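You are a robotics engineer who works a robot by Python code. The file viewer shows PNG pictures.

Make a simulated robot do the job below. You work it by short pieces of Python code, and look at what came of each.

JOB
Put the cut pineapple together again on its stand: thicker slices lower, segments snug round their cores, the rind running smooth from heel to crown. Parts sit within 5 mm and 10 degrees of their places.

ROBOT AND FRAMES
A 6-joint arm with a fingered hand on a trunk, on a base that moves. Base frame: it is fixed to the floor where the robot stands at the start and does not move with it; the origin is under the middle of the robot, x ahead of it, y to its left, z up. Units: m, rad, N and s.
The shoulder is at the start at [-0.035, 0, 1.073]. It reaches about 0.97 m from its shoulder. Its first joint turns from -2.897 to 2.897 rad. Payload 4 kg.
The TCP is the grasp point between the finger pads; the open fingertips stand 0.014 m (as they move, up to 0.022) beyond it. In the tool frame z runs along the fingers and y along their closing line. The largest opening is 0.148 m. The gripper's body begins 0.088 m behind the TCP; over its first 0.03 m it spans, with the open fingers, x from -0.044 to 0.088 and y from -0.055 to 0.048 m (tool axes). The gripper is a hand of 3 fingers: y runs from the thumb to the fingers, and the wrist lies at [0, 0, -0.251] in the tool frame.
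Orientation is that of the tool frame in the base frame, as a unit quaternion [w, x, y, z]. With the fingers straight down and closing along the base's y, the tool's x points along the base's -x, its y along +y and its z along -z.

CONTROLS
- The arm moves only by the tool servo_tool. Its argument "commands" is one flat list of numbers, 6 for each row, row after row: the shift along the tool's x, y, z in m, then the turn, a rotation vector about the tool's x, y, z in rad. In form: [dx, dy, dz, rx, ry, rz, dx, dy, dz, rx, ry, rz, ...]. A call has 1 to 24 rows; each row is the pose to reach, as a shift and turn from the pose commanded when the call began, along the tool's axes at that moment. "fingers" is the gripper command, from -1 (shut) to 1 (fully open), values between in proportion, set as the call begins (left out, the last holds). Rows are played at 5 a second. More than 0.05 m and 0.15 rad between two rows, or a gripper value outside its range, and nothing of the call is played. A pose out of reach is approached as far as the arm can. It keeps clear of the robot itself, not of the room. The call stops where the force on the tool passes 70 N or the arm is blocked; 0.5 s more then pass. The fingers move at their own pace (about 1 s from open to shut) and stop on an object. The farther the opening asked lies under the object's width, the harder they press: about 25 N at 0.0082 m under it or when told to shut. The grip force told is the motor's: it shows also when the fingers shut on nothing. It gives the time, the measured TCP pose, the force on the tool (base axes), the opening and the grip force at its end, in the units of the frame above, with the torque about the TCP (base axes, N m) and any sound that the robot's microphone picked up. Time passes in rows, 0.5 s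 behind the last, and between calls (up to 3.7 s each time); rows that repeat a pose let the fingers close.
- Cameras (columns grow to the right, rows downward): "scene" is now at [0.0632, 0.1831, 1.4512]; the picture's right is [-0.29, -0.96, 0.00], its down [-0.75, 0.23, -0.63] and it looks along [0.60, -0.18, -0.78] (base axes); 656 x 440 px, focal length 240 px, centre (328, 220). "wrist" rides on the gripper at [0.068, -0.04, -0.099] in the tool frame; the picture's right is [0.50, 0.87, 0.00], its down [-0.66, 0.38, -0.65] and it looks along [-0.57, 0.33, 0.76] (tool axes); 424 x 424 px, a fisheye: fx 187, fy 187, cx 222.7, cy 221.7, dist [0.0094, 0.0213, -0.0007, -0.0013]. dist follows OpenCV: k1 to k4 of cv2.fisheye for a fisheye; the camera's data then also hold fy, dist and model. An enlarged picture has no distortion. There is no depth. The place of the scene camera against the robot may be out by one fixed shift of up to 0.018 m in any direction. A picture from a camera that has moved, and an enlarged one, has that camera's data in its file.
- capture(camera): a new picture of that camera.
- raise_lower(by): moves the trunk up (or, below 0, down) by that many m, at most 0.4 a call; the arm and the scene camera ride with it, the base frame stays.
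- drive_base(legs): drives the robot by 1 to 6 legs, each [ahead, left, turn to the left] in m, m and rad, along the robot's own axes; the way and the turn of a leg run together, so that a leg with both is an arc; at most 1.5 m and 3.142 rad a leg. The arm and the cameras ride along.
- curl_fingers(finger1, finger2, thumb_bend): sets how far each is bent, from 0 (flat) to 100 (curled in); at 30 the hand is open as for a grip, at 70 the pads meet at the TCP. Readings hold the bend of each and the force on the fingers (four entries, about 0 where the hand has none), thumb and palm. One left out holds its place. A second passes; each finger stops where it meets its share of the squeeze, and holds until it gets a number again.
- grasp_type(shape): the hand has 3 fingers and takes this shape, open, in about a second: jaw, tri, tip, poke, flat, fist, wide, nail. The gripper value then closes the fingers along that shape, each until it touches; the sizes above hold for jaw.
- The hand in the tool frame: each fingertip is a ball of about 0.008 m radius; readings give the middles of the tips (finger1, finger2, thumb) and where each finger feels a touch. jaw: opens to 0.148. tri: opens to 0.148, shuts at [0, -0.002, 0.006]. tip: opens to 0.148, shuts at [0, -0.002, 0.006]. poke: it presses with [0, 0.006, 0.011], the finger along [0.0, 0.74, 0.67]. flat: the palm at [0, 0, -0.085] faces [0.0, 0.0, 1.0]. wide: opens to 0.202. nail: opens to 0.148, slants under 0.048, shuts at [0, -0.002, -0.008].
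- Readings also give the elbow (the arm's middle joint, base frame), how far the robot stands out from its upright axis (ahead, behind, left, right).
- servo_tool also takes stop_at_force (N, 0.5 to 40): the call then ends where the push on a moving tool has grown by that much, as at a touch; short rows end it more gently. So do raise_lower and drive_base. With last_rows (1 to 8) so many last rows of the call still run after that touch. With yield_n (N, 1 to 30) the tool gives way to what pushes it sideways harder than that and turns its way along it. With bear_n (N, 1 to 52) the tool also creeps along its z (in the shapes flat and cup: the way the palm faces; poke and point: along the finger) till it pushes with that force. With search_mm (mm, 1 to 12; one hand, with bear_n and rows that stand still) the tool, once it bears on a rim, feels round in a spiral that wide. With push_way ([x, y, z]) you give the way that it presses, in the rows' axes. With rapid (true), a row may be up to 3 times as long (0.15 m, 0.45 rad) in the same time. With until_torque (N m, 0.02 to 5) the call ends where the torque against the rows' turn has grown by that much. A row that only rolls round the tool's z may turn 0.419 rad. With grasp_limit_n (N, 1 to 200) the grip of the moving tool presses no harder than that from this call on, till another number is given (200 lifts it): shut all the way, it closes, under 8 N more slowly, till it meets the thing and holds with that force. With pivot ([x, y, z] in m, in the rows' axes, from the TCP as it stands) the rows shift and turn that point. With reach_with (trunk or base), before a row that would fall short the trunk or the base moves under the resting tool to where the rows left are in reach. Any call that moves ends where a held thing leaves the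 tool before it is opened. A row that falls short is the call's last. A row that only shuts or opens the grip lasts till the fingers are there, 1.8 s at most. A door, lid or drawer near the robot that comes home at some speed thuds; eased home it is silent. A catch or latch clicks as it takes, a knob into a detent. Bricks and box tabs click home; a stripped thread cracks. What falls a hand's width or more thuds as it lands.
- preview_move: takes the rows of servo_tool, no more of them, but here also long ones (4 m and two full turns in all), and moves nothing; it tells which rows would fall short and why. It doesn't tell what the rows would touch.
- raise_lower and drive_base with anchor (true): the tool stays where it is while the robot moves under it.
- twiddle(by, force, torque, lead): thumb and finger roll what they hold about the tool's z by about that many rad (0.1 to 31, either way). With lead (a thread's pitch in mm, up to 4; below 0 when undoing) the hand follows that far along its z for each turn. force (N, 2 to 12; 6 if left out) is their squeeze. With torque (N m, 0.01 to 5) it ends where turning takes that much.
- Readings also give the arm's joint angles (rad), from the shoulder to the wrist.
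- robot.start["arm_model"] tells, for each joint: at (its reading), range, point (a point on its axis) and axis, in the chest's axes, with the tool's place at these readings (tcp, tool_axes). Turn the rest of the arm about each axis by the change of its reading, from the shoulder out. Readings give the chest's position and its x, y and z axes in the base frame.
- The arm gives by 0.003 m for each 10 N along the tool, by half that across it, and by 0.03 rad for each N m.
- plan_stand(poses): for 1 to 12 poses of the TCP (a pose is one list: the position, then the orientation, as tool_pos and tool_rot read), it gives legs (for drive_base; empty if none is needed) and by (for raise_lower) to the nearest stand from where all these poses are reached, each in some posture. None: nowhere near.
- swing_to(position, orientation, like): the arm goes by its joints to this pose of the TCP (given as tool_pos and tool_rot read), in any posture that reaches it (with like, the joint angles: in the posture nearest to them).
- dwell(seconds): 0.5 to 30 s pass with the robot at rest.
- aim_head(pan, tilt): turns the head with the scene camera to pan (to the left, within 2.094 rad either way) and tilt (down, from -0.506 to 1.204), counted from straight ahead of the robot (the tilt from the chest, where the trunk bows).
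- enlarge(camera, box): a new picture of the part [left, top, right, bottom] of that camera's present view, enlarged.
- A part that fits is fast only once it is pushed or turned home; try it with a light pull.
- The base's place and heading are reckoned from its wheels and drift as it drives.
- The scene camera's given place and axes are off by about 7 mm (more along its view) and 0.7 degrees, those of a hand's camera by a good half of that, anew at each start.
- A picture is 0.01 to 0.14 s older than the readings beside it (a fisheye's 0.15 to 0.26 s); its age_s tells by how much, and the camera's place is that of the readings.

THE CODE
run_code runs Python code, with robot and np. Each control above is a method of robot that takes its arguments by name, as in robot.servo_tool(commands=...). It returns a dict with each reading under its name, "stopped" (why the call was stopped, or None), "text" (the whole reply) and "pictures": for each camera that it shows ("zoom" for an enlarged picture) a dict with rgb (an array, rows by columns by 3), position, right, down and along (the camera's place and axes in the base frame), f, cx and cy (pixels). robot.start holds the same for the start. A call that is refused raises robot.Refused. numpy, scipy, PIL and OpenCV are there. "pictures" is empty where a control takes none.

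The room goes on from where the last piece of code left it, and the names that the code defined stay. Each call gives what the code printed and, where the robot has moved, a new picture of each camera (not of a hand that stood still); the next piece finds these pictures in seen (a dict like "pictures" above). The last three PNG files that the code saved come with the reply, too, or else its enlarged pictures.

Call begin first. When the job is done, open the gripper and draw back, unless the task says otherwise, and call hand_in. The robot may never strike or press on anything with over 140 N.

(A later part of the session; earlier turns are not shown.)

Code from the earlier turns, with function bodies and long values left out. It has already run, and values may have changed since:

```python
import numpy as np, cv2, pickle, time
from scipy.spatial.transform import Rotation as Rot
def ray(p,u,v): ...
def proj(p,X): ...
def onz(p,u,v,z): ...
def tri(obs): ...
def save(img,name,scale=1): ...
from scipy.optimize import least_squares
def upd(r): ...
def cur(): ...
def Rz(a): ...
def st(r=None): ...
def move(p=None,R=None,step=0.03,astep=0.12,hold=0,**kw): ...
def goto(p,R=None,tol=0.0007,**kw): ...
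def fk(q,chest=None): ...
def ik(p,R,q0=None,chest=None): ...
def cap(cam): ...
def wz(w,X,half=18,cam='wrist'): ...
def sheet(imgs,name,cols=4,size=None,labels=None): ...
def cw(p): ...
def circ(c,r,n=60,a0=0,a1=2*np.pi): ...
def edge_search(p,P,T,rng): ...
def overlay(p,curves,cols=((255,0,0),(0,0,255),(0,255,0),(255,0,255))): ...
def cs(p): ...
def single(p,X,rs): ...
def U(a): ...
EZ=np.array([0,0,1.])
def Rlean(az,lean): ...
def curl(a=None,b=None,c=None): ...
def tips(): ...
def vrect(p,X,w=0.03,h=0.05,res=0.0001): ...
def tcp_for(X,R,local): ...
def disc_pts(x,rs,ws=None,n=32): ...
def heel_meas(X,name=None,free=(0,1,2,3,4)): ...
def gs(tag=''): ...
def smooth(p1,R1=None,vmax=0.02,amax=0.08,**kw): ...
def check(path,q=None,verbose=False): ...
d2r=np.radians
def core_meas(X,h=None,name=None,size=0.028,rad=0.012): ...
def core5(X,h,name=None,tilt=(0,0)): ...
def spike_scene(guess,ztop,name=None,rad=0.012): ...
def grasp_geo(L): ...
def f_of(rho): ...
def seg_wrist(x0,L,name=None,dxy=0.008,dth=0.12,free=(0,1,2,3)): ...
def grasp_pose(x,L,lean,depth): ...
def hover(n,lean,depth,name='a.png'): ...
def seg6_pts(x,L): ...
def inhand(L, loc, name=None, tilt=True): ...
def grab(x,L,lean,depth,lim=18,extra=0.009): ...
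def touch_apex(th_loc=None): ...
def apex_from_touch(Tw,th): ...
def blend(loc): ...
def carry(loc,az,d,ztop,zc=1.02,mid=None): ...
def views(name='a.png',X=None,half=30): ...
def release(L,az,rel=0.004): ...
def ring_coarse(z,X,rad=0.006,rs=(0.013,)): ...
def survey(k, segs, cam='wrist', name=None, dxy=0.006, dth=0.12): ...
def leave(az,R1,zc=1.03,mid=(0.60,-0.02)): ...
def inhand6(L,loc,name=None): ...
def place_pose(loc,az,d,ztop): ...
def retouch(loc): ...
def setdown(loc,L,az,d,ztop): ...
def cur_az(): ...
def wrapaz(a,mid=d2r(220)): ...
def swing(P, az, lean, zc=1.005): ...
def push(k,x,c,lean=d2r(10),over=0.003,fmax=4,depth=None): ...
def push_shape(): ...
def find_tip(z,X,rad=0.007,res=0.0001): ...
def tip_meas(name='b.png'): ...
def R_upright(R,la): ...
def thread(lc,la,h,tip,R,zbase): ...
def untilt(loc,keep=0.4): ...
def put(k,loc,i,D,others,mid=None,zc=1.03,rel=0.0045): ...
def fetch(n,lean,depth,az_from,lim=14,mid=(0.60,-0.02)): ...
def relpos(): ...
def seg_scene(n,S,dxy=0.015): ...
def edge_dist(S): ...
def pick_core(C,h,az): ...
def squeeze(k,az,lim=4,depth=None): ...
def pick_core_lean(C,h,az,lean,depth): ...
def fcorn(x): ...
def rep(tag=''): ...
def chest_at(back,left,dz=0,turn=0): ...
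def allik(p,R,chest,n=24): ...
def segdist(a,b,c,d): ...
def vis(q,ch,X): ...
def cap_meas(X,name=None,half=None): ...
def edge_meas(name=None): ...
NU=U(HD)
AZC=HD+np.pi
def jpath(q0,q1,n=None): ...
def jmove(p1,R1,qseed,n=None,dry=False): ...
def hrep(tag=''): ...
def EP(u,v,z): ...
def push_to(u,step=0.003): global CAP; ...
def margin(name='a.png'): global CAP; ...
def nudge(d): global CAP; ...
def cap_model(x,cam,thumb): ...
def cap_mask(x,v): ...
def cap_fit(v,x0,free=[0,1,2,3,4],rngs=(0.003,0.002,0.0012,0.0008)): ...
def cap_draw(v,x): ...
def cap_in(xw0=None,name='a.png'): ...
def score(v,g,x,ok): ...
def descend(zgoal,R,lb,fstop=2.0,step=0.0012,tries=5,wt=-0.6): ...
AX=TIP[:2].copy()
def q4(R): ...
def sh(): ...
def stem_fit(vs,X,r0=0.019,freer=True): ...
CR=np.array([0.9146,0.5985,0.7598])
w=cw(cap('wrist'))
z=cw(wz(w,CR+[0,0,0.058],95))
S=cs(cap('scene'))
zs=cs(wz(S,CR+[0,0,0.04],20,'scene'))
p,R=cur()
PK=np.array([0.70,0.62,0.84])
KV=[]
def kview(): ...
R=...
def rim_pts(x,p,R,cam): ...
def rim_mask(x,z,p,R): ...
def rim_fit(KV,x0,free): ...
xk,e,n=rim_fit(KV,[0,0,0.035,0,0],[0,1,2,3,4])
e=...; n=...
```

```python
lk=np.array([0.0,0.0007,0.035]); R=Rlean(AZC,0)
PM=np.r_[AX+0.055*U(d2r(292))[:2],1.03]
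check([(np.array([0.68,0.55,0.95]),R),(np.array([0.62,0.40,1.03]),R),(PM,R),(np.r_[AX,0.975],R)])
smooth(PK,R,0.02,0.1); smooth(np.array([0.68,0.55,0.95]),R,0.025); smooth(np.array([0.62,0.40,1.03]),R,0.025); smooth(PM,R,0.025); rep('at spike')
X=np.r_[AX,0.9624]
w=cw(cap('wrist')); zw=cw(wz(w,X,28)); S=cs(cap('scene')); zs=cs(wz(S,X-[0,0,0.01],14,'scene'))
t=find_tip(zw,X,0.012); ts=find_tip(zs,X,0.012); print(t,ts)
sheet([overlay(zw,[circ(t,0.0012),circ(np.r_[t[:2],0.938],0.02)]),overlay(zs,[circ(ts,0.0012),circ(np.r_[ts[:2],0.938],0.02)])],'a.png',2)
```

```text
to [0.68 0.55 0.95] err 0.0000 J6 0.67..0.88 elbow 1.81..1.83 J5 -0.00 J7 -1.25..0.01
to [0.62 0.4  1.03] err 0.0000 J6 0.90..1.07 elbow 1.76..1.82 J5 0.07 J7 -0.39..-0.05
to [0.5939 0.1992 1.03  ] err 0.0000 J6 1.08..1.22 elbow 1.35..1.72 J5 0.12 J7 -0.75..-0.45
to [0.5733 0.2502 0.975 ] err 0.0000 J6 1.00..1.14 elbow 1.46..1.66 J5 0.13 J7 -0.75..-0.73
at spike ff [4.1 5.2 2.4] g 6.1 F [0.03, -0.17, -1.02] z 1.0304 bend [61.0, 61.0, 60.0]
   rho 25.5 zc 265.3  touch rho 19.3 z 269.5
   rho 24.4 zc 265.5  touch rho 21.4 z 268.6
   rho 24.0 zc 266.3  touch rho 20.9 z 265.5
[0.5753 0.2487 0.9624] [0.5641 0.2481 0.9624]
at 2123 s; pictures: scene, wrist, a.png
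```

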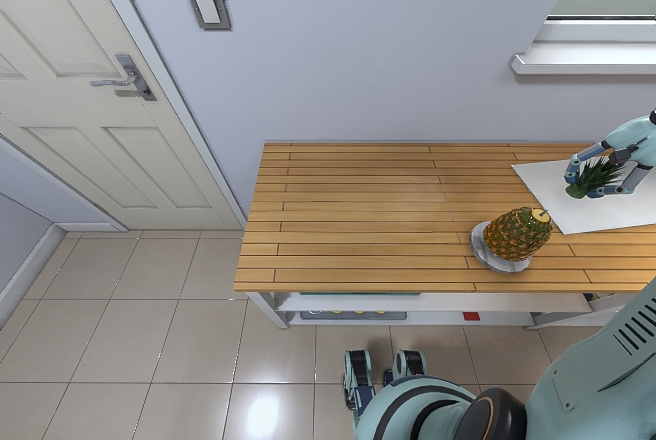

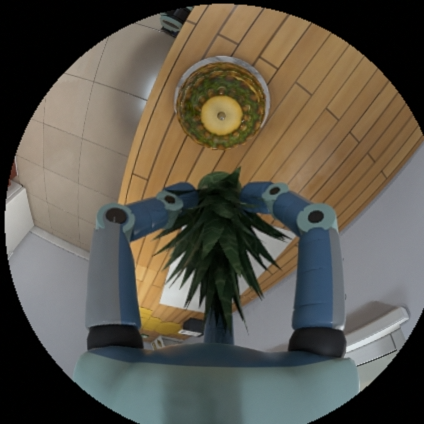

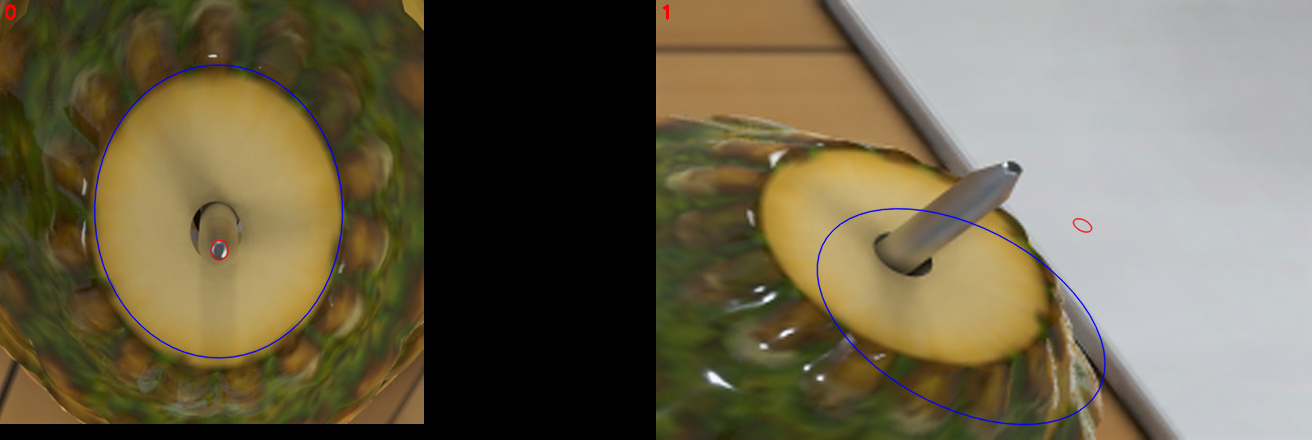

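```python
ts=onz(zs,357,168,0.9624); print('scene',ts,'tri',tri([(zw,*proj(zw,t)),(zs,357,168)]))
TIP=np.r_[0.5*(t[:2]+ts[:2]),0.9624] if np.linalg.norm(t-ts)<0.003 else t.copy()
print(TIP); AX=TIP[:2].copy()
smooth(tcp_for(TIP+[0,0,0.025],R,lk),R,0.015); goto(tcp_for(TIP+[0,0,0.006],R,lk),R,step=0.004,tol=0.0005); rep('over')
KV2=KV; KV=[]; kview(); z,p,Rm=KV[0]
x,e,n=rim_fit(KV,np.r_[lk,0.01,0.025],[0,1]); c=p+Rm@x[:3]
print('kinematic',1000*(p+Rm@lk-TIP),'scene stem vs scene tip',1000*(c-ts),round(e,3),n)
save(overlay(z,[rim_pts(x,p,Rm,None)[0],circ(np.r_[ts[:2],c[2]],0.019),circ(np.r_[ts[:2],0.938],0.02)]),'a.png',1.6)
w=cw(cap('wrist')); zw=cw(wz(w,TIP,45)); save(overlay(zw,[circ(p+Rm@lk,0.019),circ(np.r_[TIP[:2],0.938],0.02)]),'b.png',1.6)
```

```text
scene [0.5751 0.2518 0.9624] tri (array([0.576 , 0.2486, 0.9599]), array([0.0006, 0.0006]))
[0.5753 0.2487 0.9624]
over ff [4.2 4.9 2.6] g 6.2 F [-0.02, 0.05, -0.7] z 1.0036 bend [61.0, 61.0, 60.0]
   rho 25.5 zc 238.5  touch rho 19.7 z 241.5
   rho 24.4 zc 238.7  touch rho 19.6 z 241.9
   rho 24.0 zc 239.5  touch rho 20.5 z 238.8
kinematic [-0.7457 -0.9404  6.1992] scene stem vs scene tip [-1.8576 -2.5523  6.207 ] 0.065 16
at 2128 s; pictures: scene, wrist, a.png, b.png
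```

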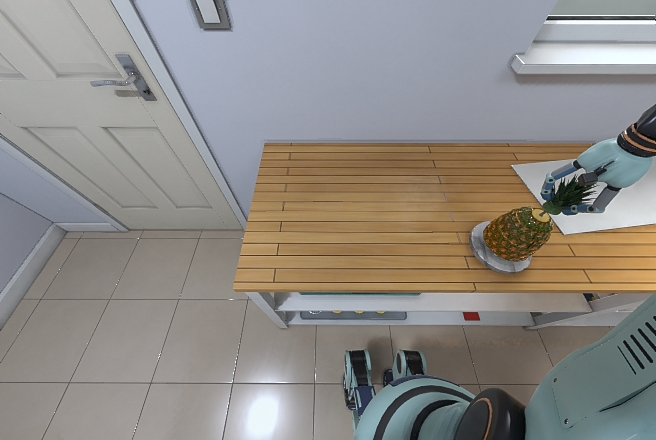

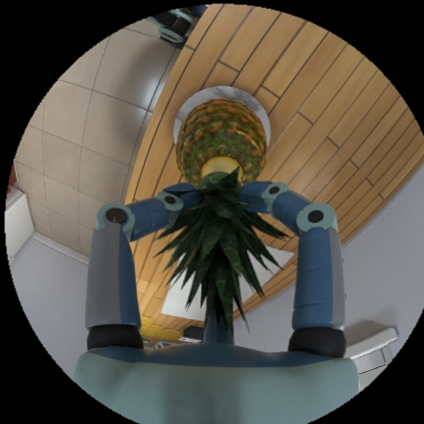

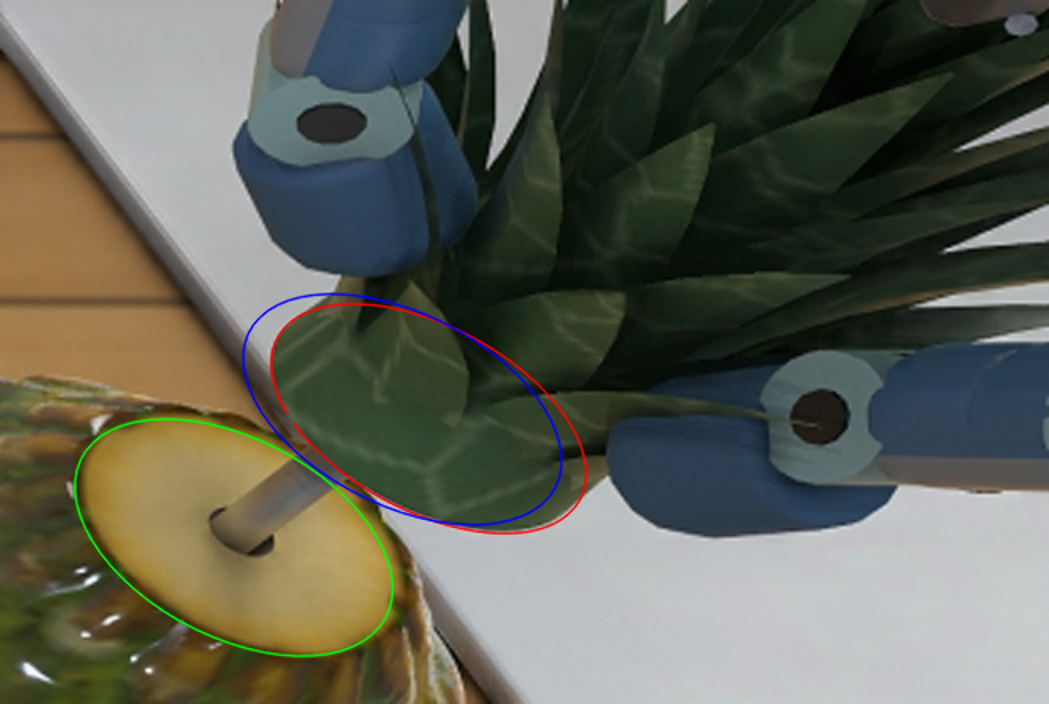

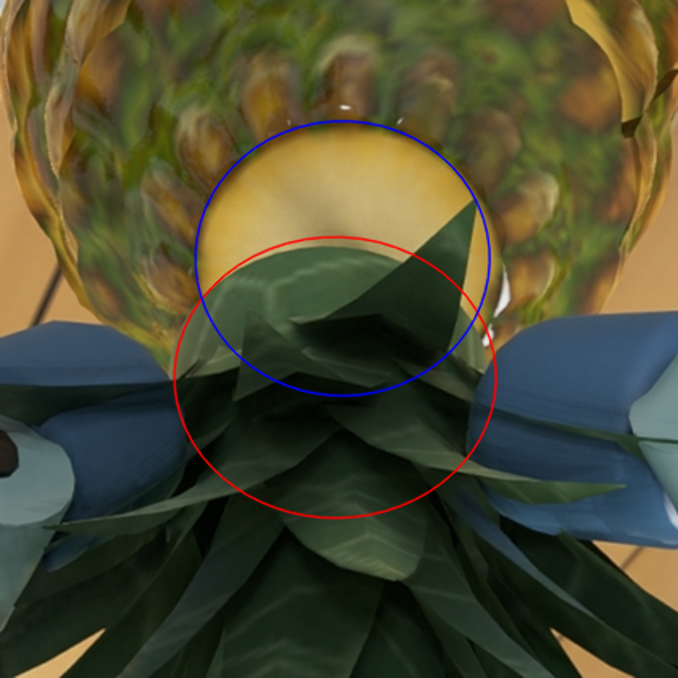

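```python
p,Rm=cur(); P0=p+[0.0012,0.0019,0]
goto(P0,R,step=0.002,tol=0.0006); rep('aligned'); p,Rm=cur(); print(1000*(p+Rm@lk-TIP))
r=move(P0-[0,0,0.016],R,step=0.0012,stop_at_force=1.6); rep('in1'); p,Rm=cur(); print('bottom',1000*(p+Rm@lk-TIP))
S=cs(cap('scene')); zs=cs(wz(S,TIP,20,'scene')); save(zs['rgb'],'a.png',1.4)
```

```text
aligned ff [4.  5.  2.3] g 6.1 F [0.11, -0.06, -1.11] z 1.0048 bend [61.0, 61.0, 60.0]
   rho 25.5 zc 239.6  touch rho 19.3 z 242.9
   rho 24.4 zc 240.0  touch rho 19.6 z 241.7
   rho 24.0 zc 240.7  touch rho 20.5 z 240.2
[-1.059   2.0601  7.3991]
in1 ff [4.  4.9 2.3] g 6.7 F [-0.42, 0.15, -0.44] z 0.9881 bend [61.0, 61.0, 60.0]
   rho 25.5 zc 222.9  touch rho 19.8 z 226.0
   rho 24.4 zc 223.3  touch rho 19.6 z 226.5
   rho 24.0 zc 224.0  touch rho 20.5 z 223.6
bottom [ 3.041   0.0601 -9.3009]
at 2135 s; pictures: scene, wrist, a.png
```

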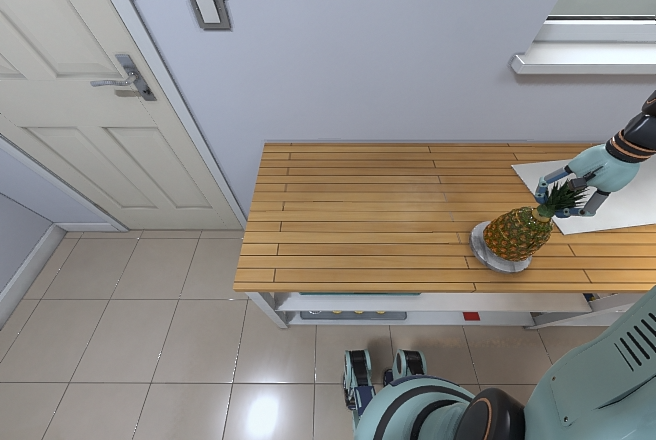

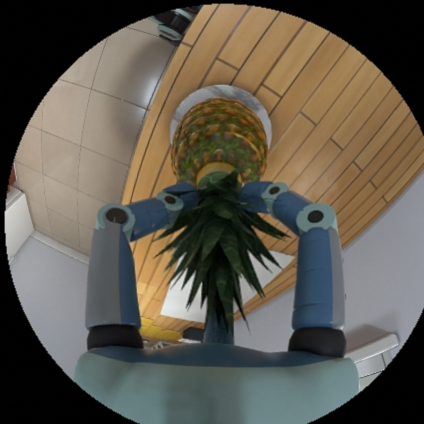

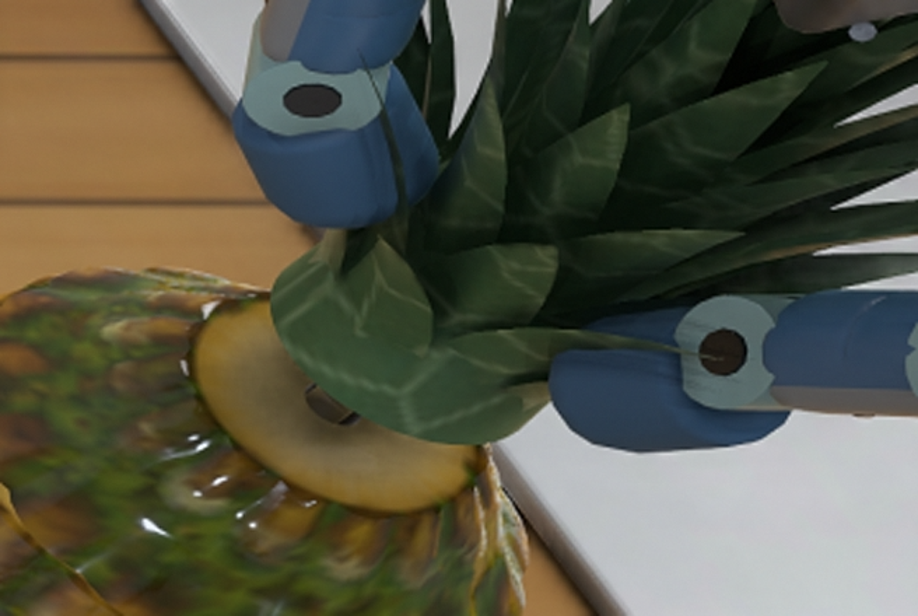

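```python
p,Rm=cur(); move(p+[-0.001,0.0005,-0.001],R)
r=descend(TIP[2]-0.030,R,lk,fstop=2.0,step=0.0012,wt=-0.9); rep('seat'); p,Rm=cur(); print('bottom',1000*(p+Rm@lk-TIP))
S=cs(cap('scene')); zs=cs(wz(S,TIP,20,'scene')); save(zs['rgb'],'a.png',1.4)
```

```text
bottom [  2.2847   1.1959 -10.5926] F [-0.17  0.27 -0.58]
STOPPED: stopped in row 17: the force on the tool changed by as much as was asked; the commanded pose now lies on the row's line, as far along as the tool got
bottom [  2.6991   0.7983 -28.1979] F [-0.11 -0.09 -0.5 ]
STOPPED: stopped in row 2: the force on the tool changed by as much as was asked; the commanded pose now lies on the row's line, as far along as the tool got
bottom [  3.1017   0.6134 -28.2018] F [-0.08 -0.18  0.25]
seat ff [4.4 5.3 2.2] g 6.3 F [0.07, -0.02, 0.46] z 0.9693 bend [64.0, 64.0, 63.0]
   rho 19.7 zc 204.2  touch rho 16.8 z 203.6
   rho 19.3 zc 204.8  touch rho 18.0 z 202.4
   rho 19.4 zc 203.8  touch rho 16.0 z 204.5
bottom [  3.1017   0.7134 -28.1018]
at 2144 s; pictures: scene, wrist, a.png
```

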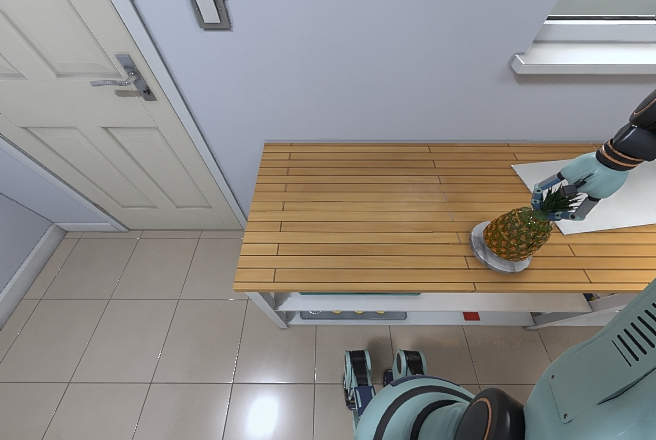

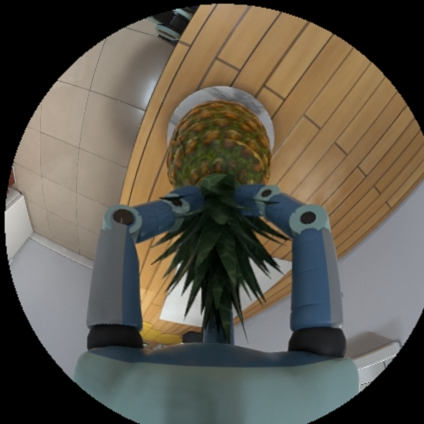

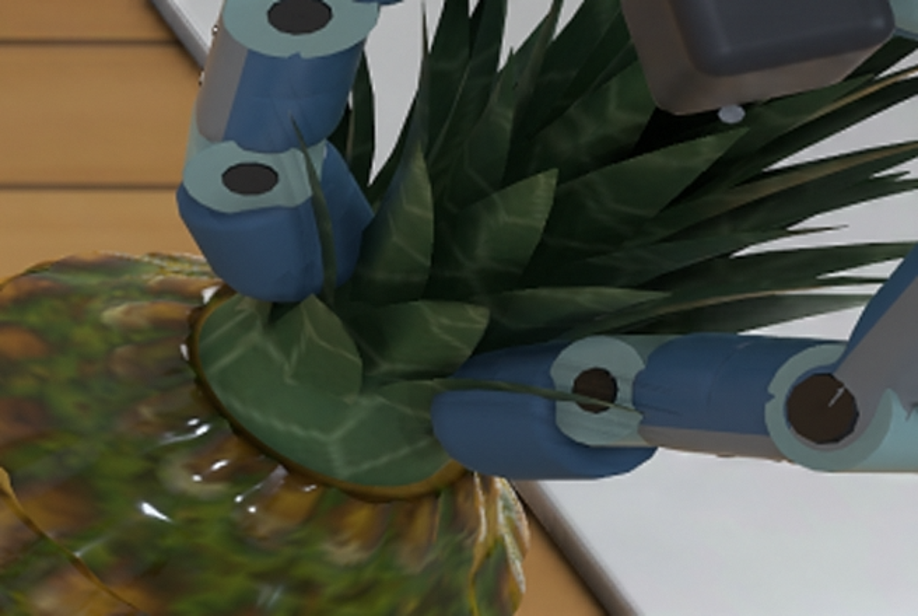

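```python
move(hold=5,fingers=f_of(0.030)); rep('open1')
move(hold=6,fingers=1); 
p,Rm=cur(); r=move(p+[0,0,0.03],R,step=0.005,stop_at_force=2.5)
if not r['stopped']: smooth(p+[0,0,0.135],R,0.02)
st()
S=cs(cap('scene')); zs=cs(wz(S,np.r_[AX,0.91],52,'scene')); save(zs['rgb'],'a.png',1.5)
```

```text
open1 ff [0. 0. 0.] g 0.0 F [0.1, -0.09, 0.2] z 0.9691 bend [58.0, 58.0, 59.0]
   rho 29.1 zc 203.8
   rho 30.3 zc 204.5
   rho 29.1 zc 203.3
stop: None pos [0.5772, 0.2479, 1.1011] q [0.001, 0.752, 0.659, 0.003] F [0.3, -0.6, 0.3] T [0.0, 0.02, -0.01] w 0.1481 g 0.1 ff [0.1, 0.0, 0.1, 0.0, 0.0, 0.0] J [0.705, 0.265, 0.0, 1.421, 0.119, 1.325, -0.719] base [0.2336, 0.61, -0.127]
at 2157 s; pictures: scene, wrist, a.png
```

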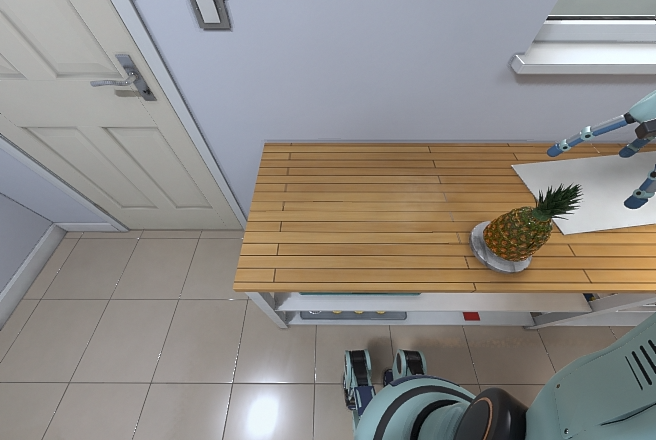

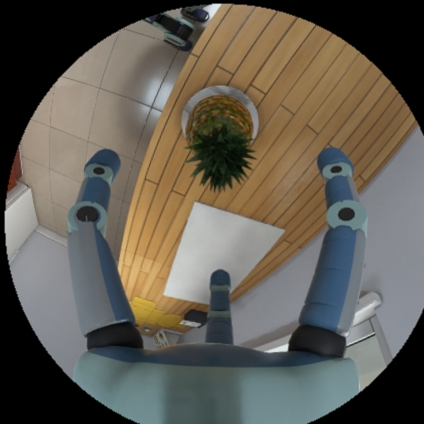

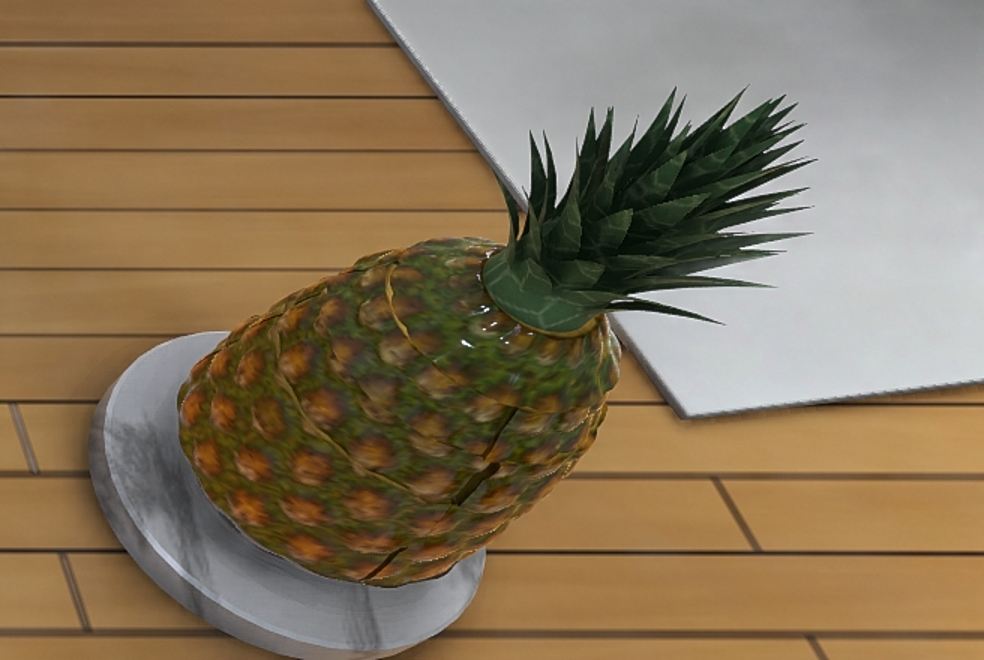

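```python
SV=[]
def ring_pose(phi,z=0.84,rad=0.19): return np.r_[AX+rad*U(d2r(phi))[:2],z],Rlean(d2r(phi+40),0)
def side_view():
    upd(robot.dwell(seconds=0.7)); w=cw(cap('wrist')); z=cw(wz(w,np.r_[AX,0.868],52)); SV.append(z)
path=[ring_pose(101,1.10),ring_pose(101)]+[ring_pose(a) for a in (80,60,41)]+[ring_pose(a) for a in (60,80,101,120,140,161,180,200,221,240)]
q=check(path)
for P,R_ in path[-3:]:
    q_,e=ik(P,R_,q); _,_,pts=fk(q_); print('forearm to crown',segdist(np.r_[AX,0.9],np.r_[AX,1.06],pts[4],pts[5]))
```

```text
to [0.539  0.4352 1.1   ] err 0.0000 J6 1.19..1.29 elbow 1.51..1.92 J5 0.07 J7 -0.61..0.14
to [0.539  0.4352 0.84  ] err 0.0000 J6 0.44..1.11 elbow 1.98..2.23 J5 0.14 J7 0.08..0.13
to [0.6083 0.4358 0.84  ] err 0.0000 J6 0.48..0.55 elbow 2.02..2.17 J5 0.09 J7 0.25..0.57
to [0.6703 0.4132 0.84  ] err 0.0000 J6 0.59..0.68 elbow 1.78..1.94 J5 0.07 J7 0.70..0.94
to [0.7187 0.3734 0.84  ] err 0.0000 J6 0.72..0.81 elbow 1.52..1.70 J5 0.07 J7 1.05..1.25
to [0.6703 0.4132 0.84  ] err 0.0000 J6 0.68..0.76 elbow 1.61..1.78 J5 0.07 J7 0.94..1.15
to [0.6083 0.4358 0.84  ] err 0.0000 J6 0.55..0.64 elbow 1.86..2.02 J5 0.09 J7 0.57..0.82
to [0.539  0.4352 0.84  ] err 0.0000 J6 0.44..0.52 elbow 2.09..2.23 J5 0.14 J7 0.08..0.41
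to [0.4803 0.4132 0.84  ] err 0.0000 J6 0.38..0.42 elbow 2.28..2.36 J5 0.22 J7 -0.46..-0.09
to [0.4298 0.3708 0.84  ] err 0.0000 J6 0.37..0.38 elbow 2.38..2.39 J5 0.30 J7 -1.09..-0.67
to [0.3957 0.3106 0.84  ] err 0.0000 J6 0.38..0.42 elbow 2.31..2.37 J5 0.33 J7 -1.66..-1.28
to [0.3853 0.2487 0.84  ] err 0.0000 J6 0.44..0.50 elbow 2.16..2.26 J5 0.30 J7 -2.06..-1.79
to [0.3968 0.1837 0.84  ] err 0.0000 J6 0.54..0.61 elbow 1.94..2.09 J5 0.25 J7 -2.39..-2.17
to [0.4319 0.124  0.84  ] err 0.0000 J6 0.65..0.75 elbow 1.67..1.85 J5 0.21 J7 -2.70..-2.49
to [0.4803 0.0842 0.84  ] err 0.0000 J6 0.79..0.88 elbow 1.41..1.59 J5 0.18 J7 -2.94..-2.78
forearm to crown 0.19248161105042105
forearm to crown 0.19000005423050864
forearm to crown 0.1787049991347209
at 2157 s; pictures: none, as the robot has not moved
```

```python
smooth(*ring_pose(101,1.10),0.035,0.12); smooth(*ring_pose(101),0.035,0.12)
for a in (80,60,41): smooth(*ring_pose(a),0.03,0.12)
side_view(); PH_=[41]
for a in (60,80,101,120,140,161,180,200,221,238):
    r=smooth(*ring_pose(a),0.03,0.12)
    if r['stopped']: break
    if a in (80,120,161,200,238): side_view(); PH_.append(a)
def upright(z,res=0.00025,W=0.16,z0=0.76,z1=0.98):
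    c=z['position']; d=np.r_[AX-c[:2],0]; d/=np.linalg.norm(d); rt=np.cross(d,EZ)
    s=np.arange(-W/2,W/2,res); h=np.arange(z1,z0,-res); Sg,Hg=np.meshgrid(s,h)
    X=np.r_[AX,0]+Sg[...,None]*rt+Hg[...,None]*EZ; uv=proj(z,X).astype(np.float32)
    return cv2.remap(z['rgb'],uv[...,0],uv[...,1],cv2.INTER_CUBIC)
from PIL import Image
ims=[upright(z) for z in SV]
Image.fromarray(np.hstack(ims[:3])).save('a.png'); Image.fromarray(np.hstack(ims[3:])).save('b.png')
print([round(np.degrees(np.arctan2(*(z['position'][:2]-AX)[::-1]))%360) for z in SV])
```

```text
[35, 73, 114, 155, 194, 232]
at 2184 s; pictures: scene, wrist, a.png, b.png
```

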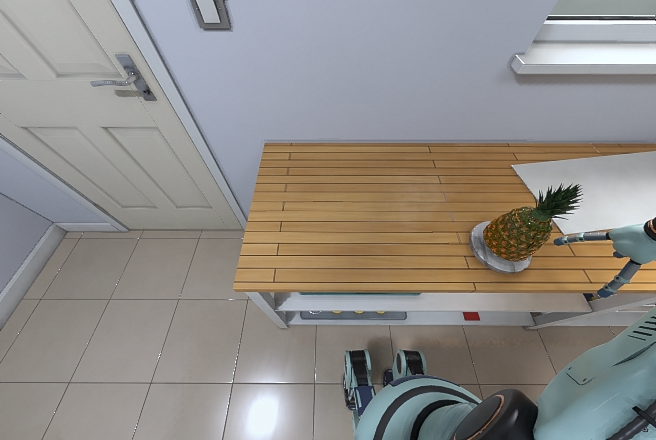

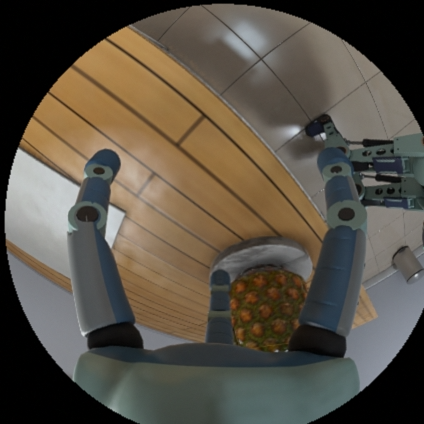

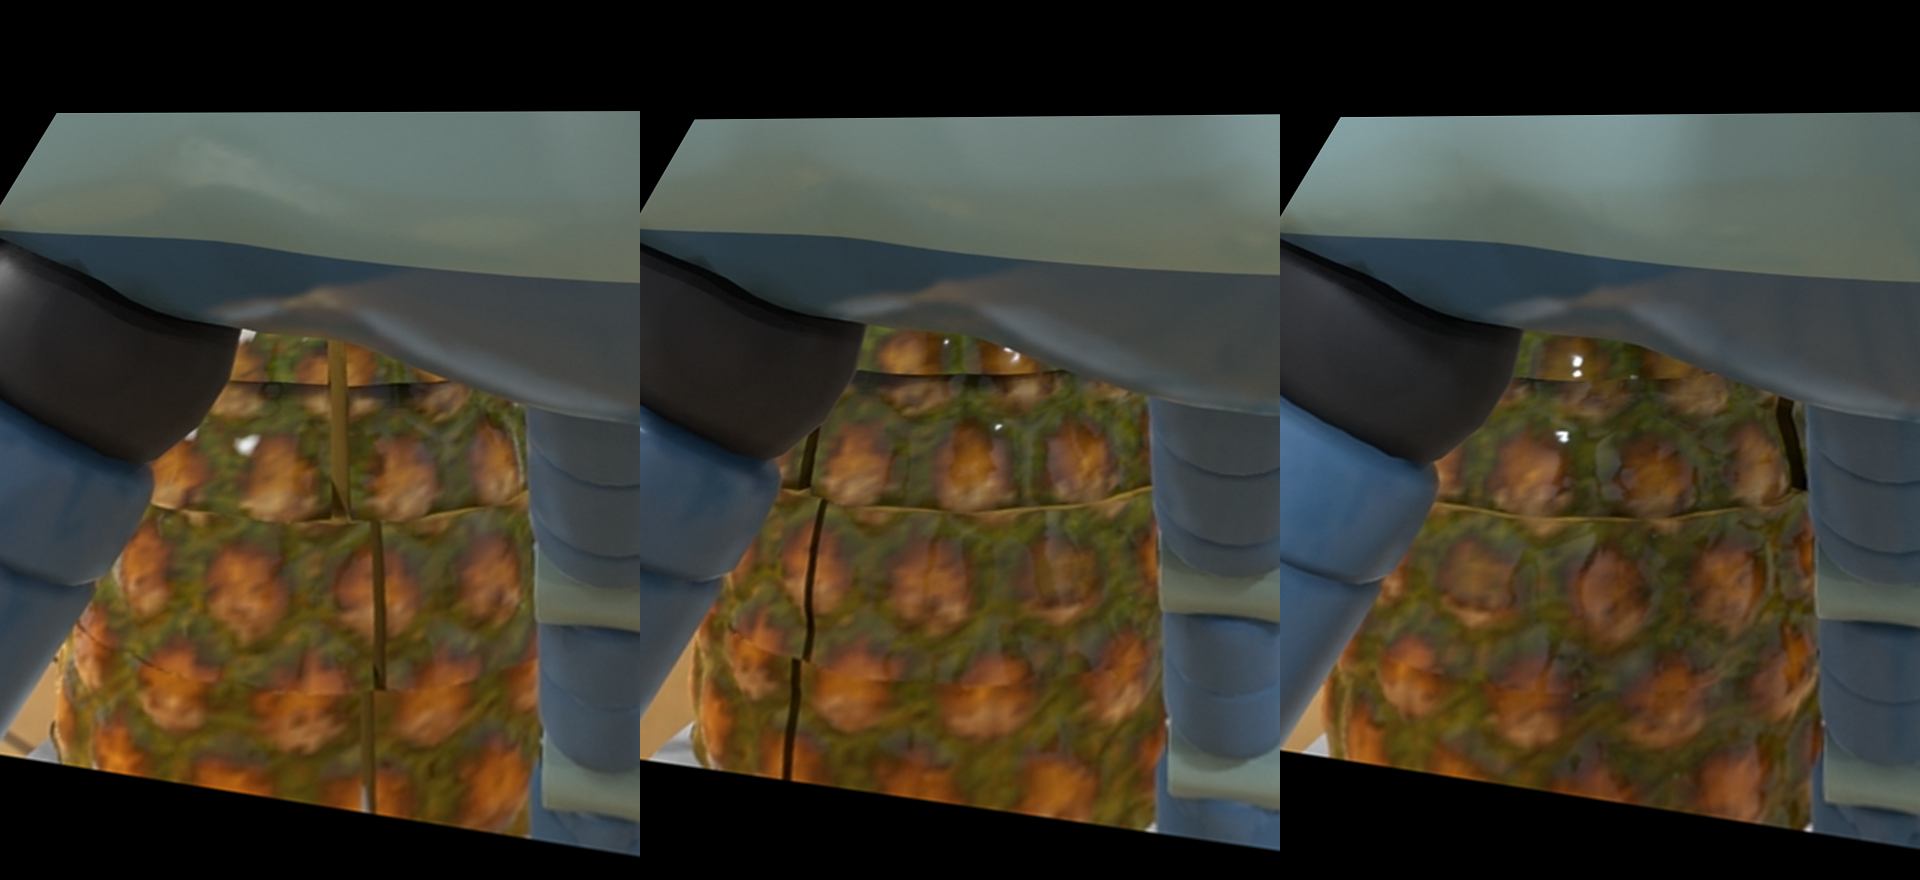

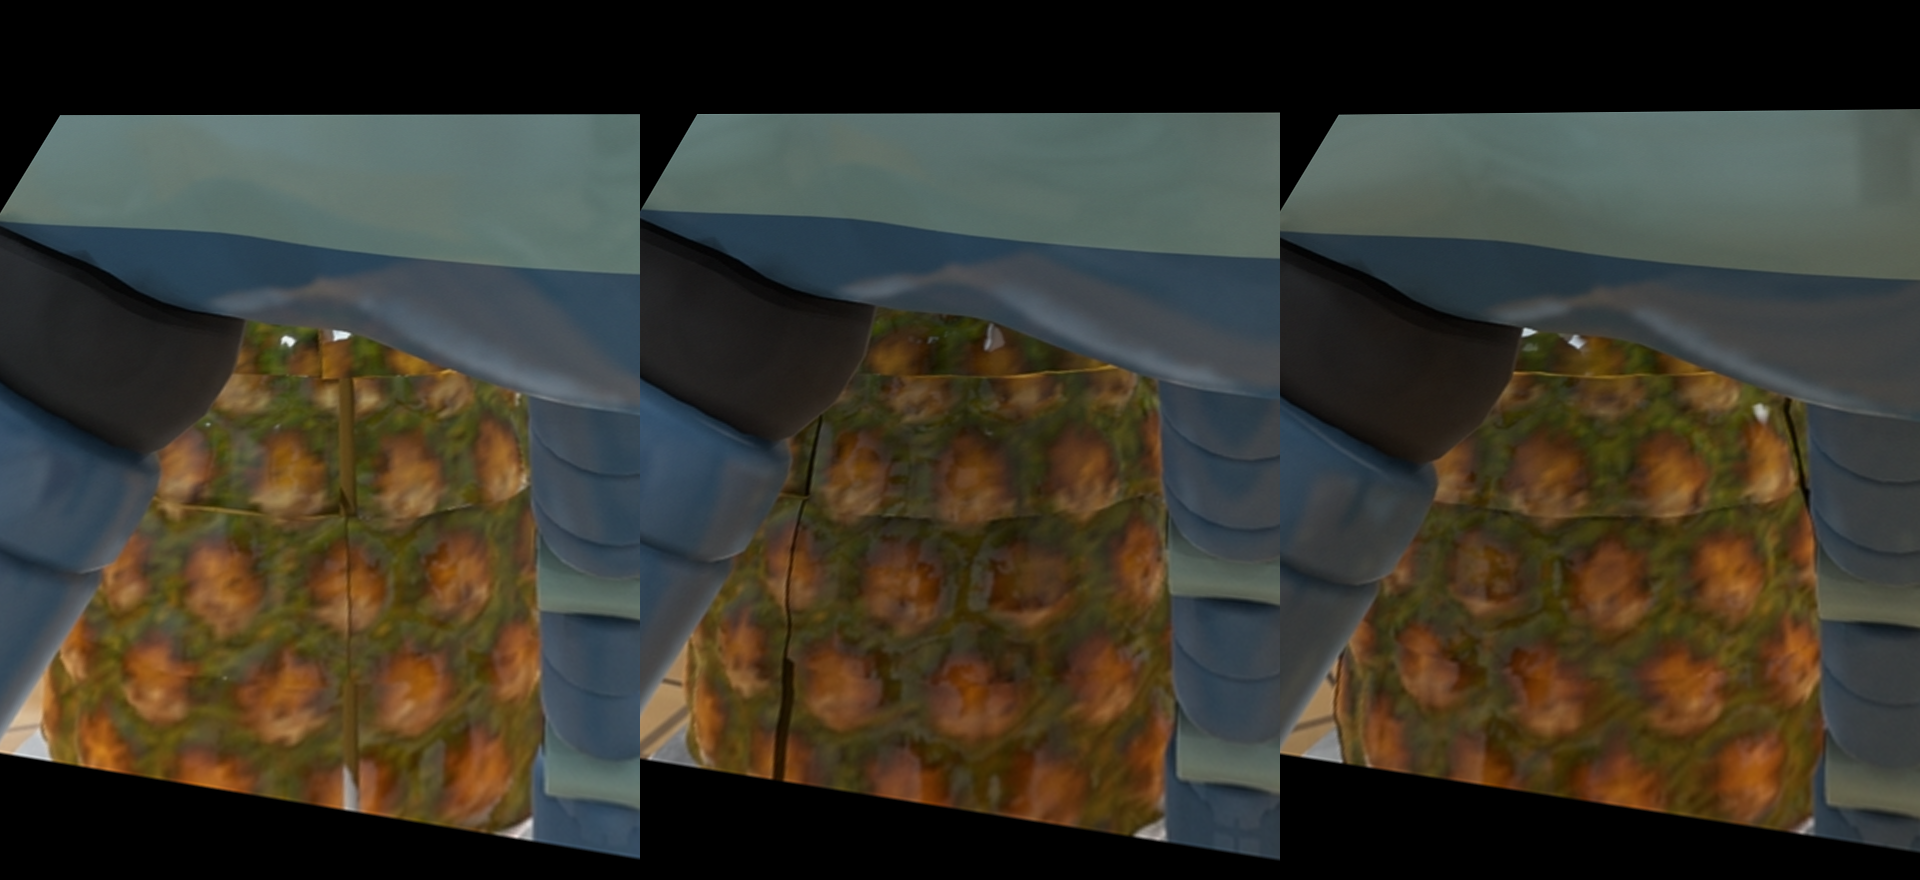

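```python
SV2=[]
def side_view2(zc=0.92):
    upd(robot.dwell(seconds=0.7)); w=cw(cap('wrist')); z=cw(wz(w,np.r_[AX,zc],52)); SV2.append(z)
def ring2(phi): return np.r_[AX+0.19*U(d2r(phi))[:2],0.94],Rlean(d2r(phi+40),0)
check([ring2(238)]+[ring2(a) for a in (221,200,180,161,140,120,101,80,60,41)])
for a in (238,221,200,180,161,140,120,101,80,60,41):
    r=smooth(*ring2(a),0.03,0.12)
    if r['stopped']: break
    if a in (238,200,161,120,80,41): side_view2()
ims=[upright(z,res=0.00022,W=0.14,z0=0.85,z1=0.99) for z in SV2]
Image.fromarray(np.vstack([np.hstack(ims[:3]),np.hstack(ims[3:])])).save('a.png')
print([round(np.degrees(np.arctan2(*(z['position'][:2]-AX)[::-1]))%360) for z in SV2])
```

```text
to [0.4746 0.0876 0.94  ] err 0.0000 J6 0.90..1.06 elbow 1.38..1.44 J5 0.16 J7 -2.91..-2.90
to [0.4319 0.124  0.94  ] err 0.0000 J6 0.96..1.00 elbow 1.50..1.61 J5 0.18 J7 -2.78..-2.67
to [0.3968 0.1837 0.94  ] err 0.0000 J6 0.84..0.92 elbow 1.71..1.88 J5 0.20 J7 -2.56..-2.35
to [0.3853 0.2487 0.94  ] err 0.0000 J6 0.76..0.82 elbow 1.96..2.10 J5 0.21 J7 -2.23..-1.98
to [0.3957 0.3106 0.94  ] err 0.0000 J6 0.71..0.74 elbow 2.15..2.25 J5 0.21 J7 -1.84..-1.55
to [0.4298 0.3708 0.94  ] err 0.0000 J6 0.69..0.70 elbow 2.28..2.33 J5 0.18 J7 -1.37..-0.98
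to [0.4803 0.4132 0.94  ] err 0.0000 J6 0.69..0.69 elbow 2.30..2.32 J5 0.13 J7 -0.78..-0.39
to [0.539  0.4352 0.94  ] err 0.0000 J6 0.70..0.73 elbow 2.17..2.26 J5 0.09 J7 -0.21..0.12
to [0.6083 0.4358 0.94  ] err 0.0000 J6 0.75..0.80 elbow 1.97..2.11 J5 0.07 J7 0.28..0.59
to [0.6703 0.4132 0.94  ] err 0.0000 J6 0.83..0.90 elbow 1.72..1.89 J5 0.06 J7 0.71..0.95
to [0.7187 0.3734 0.94  ] err 0.0000 J6 0.93..1.01 elbow 1.47..1.64 J5 0.06 J7 1.05..1.26
[232, 194, 155, 114, 74, 35]
at 2204 s; pictures: scene, wrist, a.png
```

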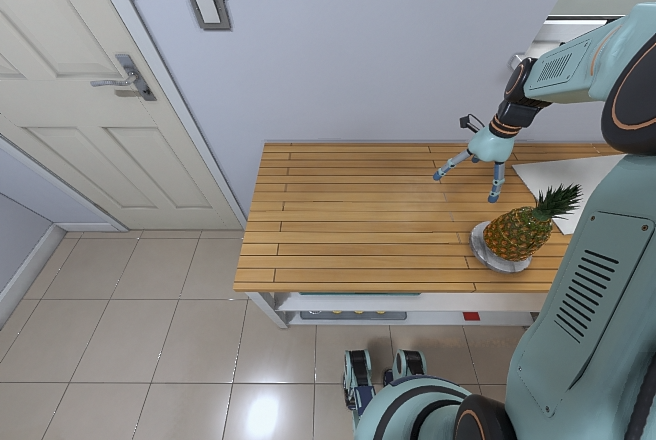

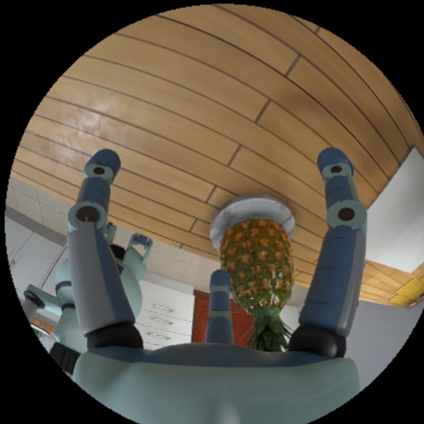

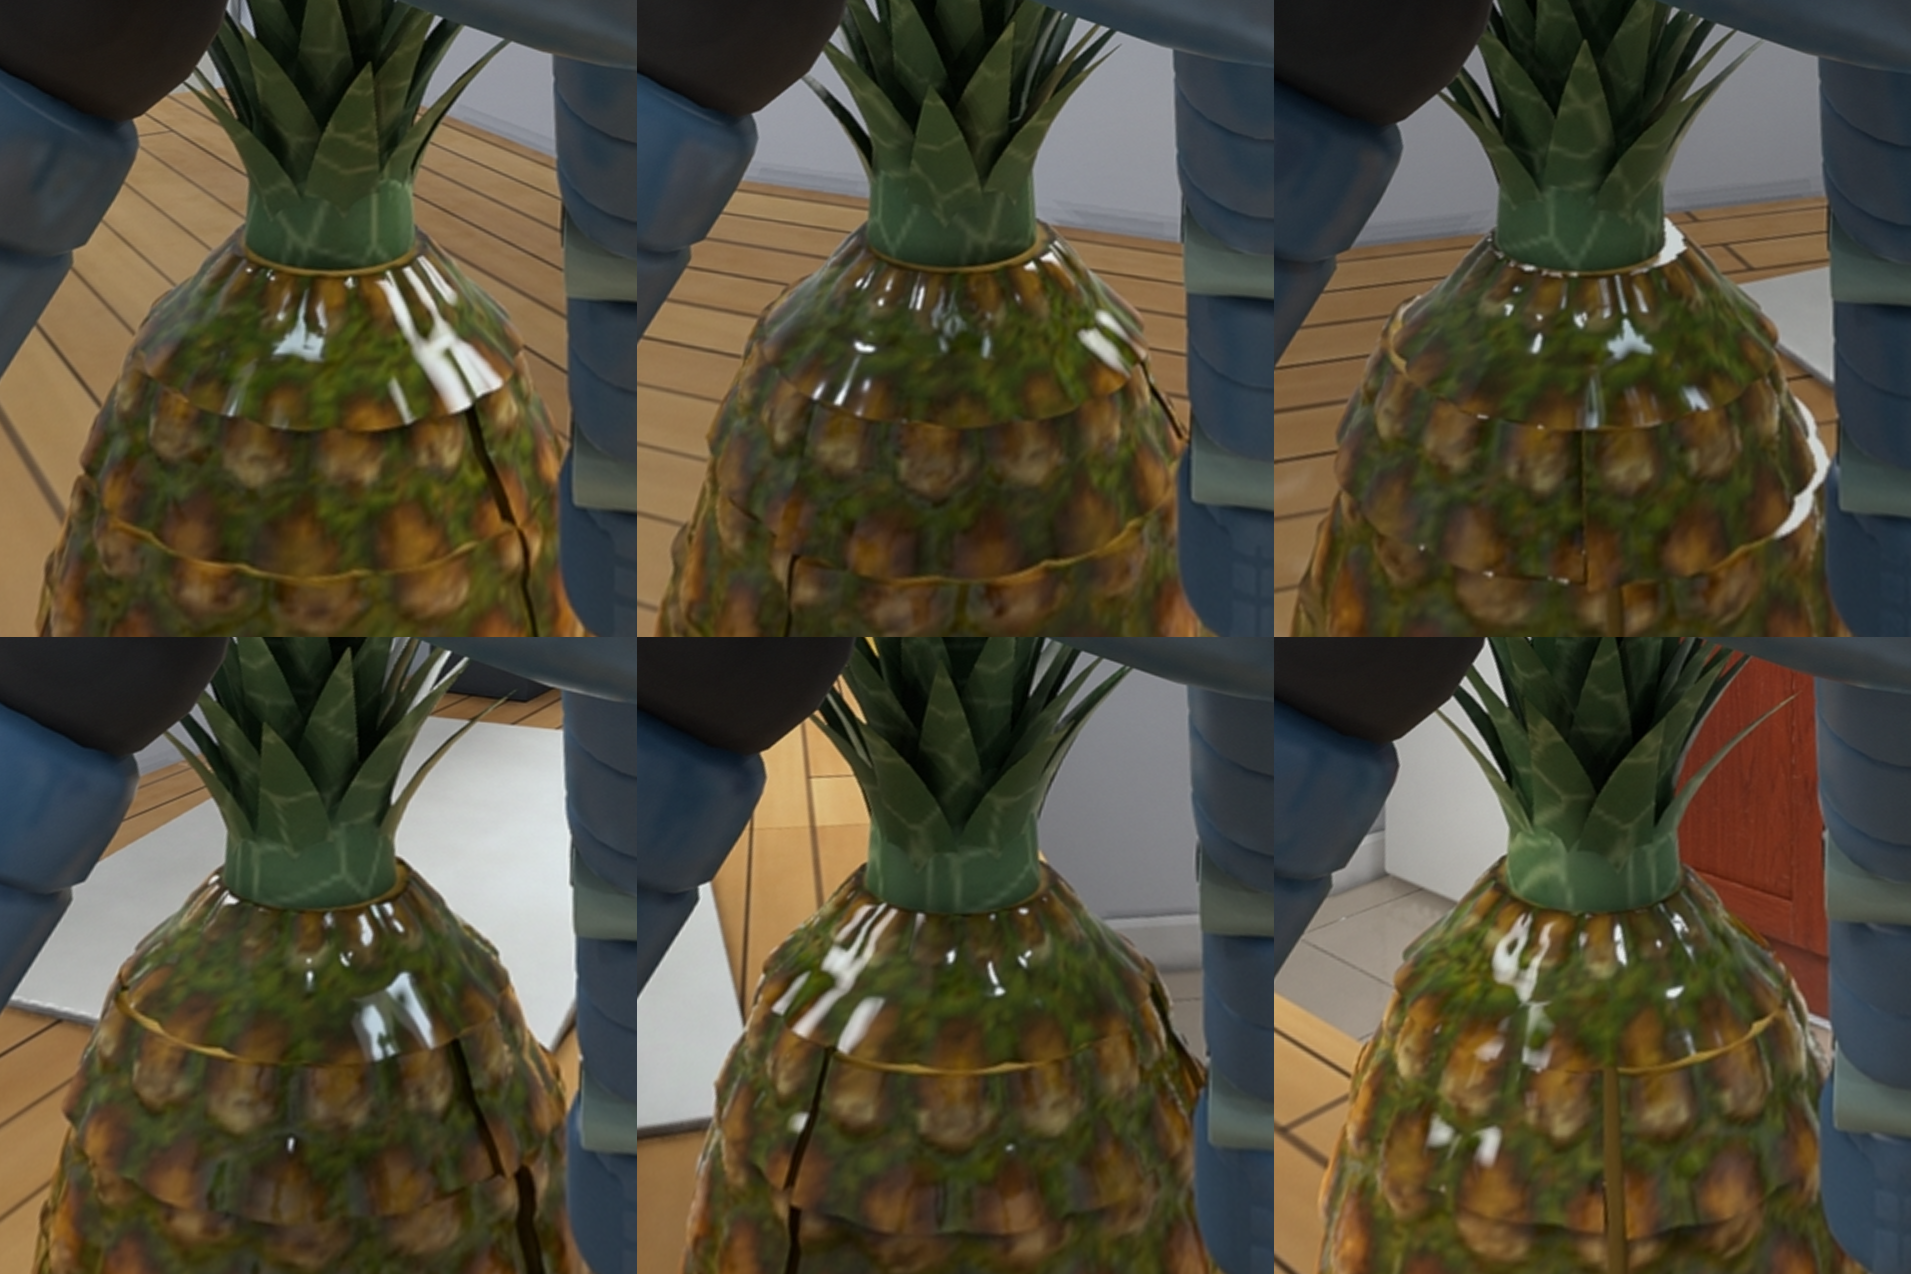

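```python
smooth(np.array([0.68,0.52,1.0]),Rlean(d2r(120),0),0.03,0.12)
smooth(np.array([0.58,0.66,1.05]),Rlean(AZC,0),0.03,0.12)
move(hold=3,fingers=1); upd(robot.dwell(seconds=5)); st()
S=cs(cap('scene')); zs=cs(wz(S,np.r_[AX,0.90],56,'scene')); save(zs['rgb'],'a.png',1.6)
w=cw(cap('wrist')); zw=wz(w,np.r_[AX,0.89],55)
if zw is not None: save(zw['rgb'],'b.png',1.6)
```

```text
stop: None pos [0.5783, 0.6606, 1.0475] q [0.003, 0.753, 0.658, -0.002] F [0.3, 0.3, 0.3] T [0.0, 0.02, 0.04] w 0.1481 g 0.0 ff [0.1, 0.0, 0.1, 0.0, 0.0, 0.0] J [-0.29, -0.087, 0.0, 2.026, -0.065, 1.04, 0.325] base [0.2336, 0.61, -0.127]
at 2215 s; pictures: scene, wrist, a.png, b.png
```

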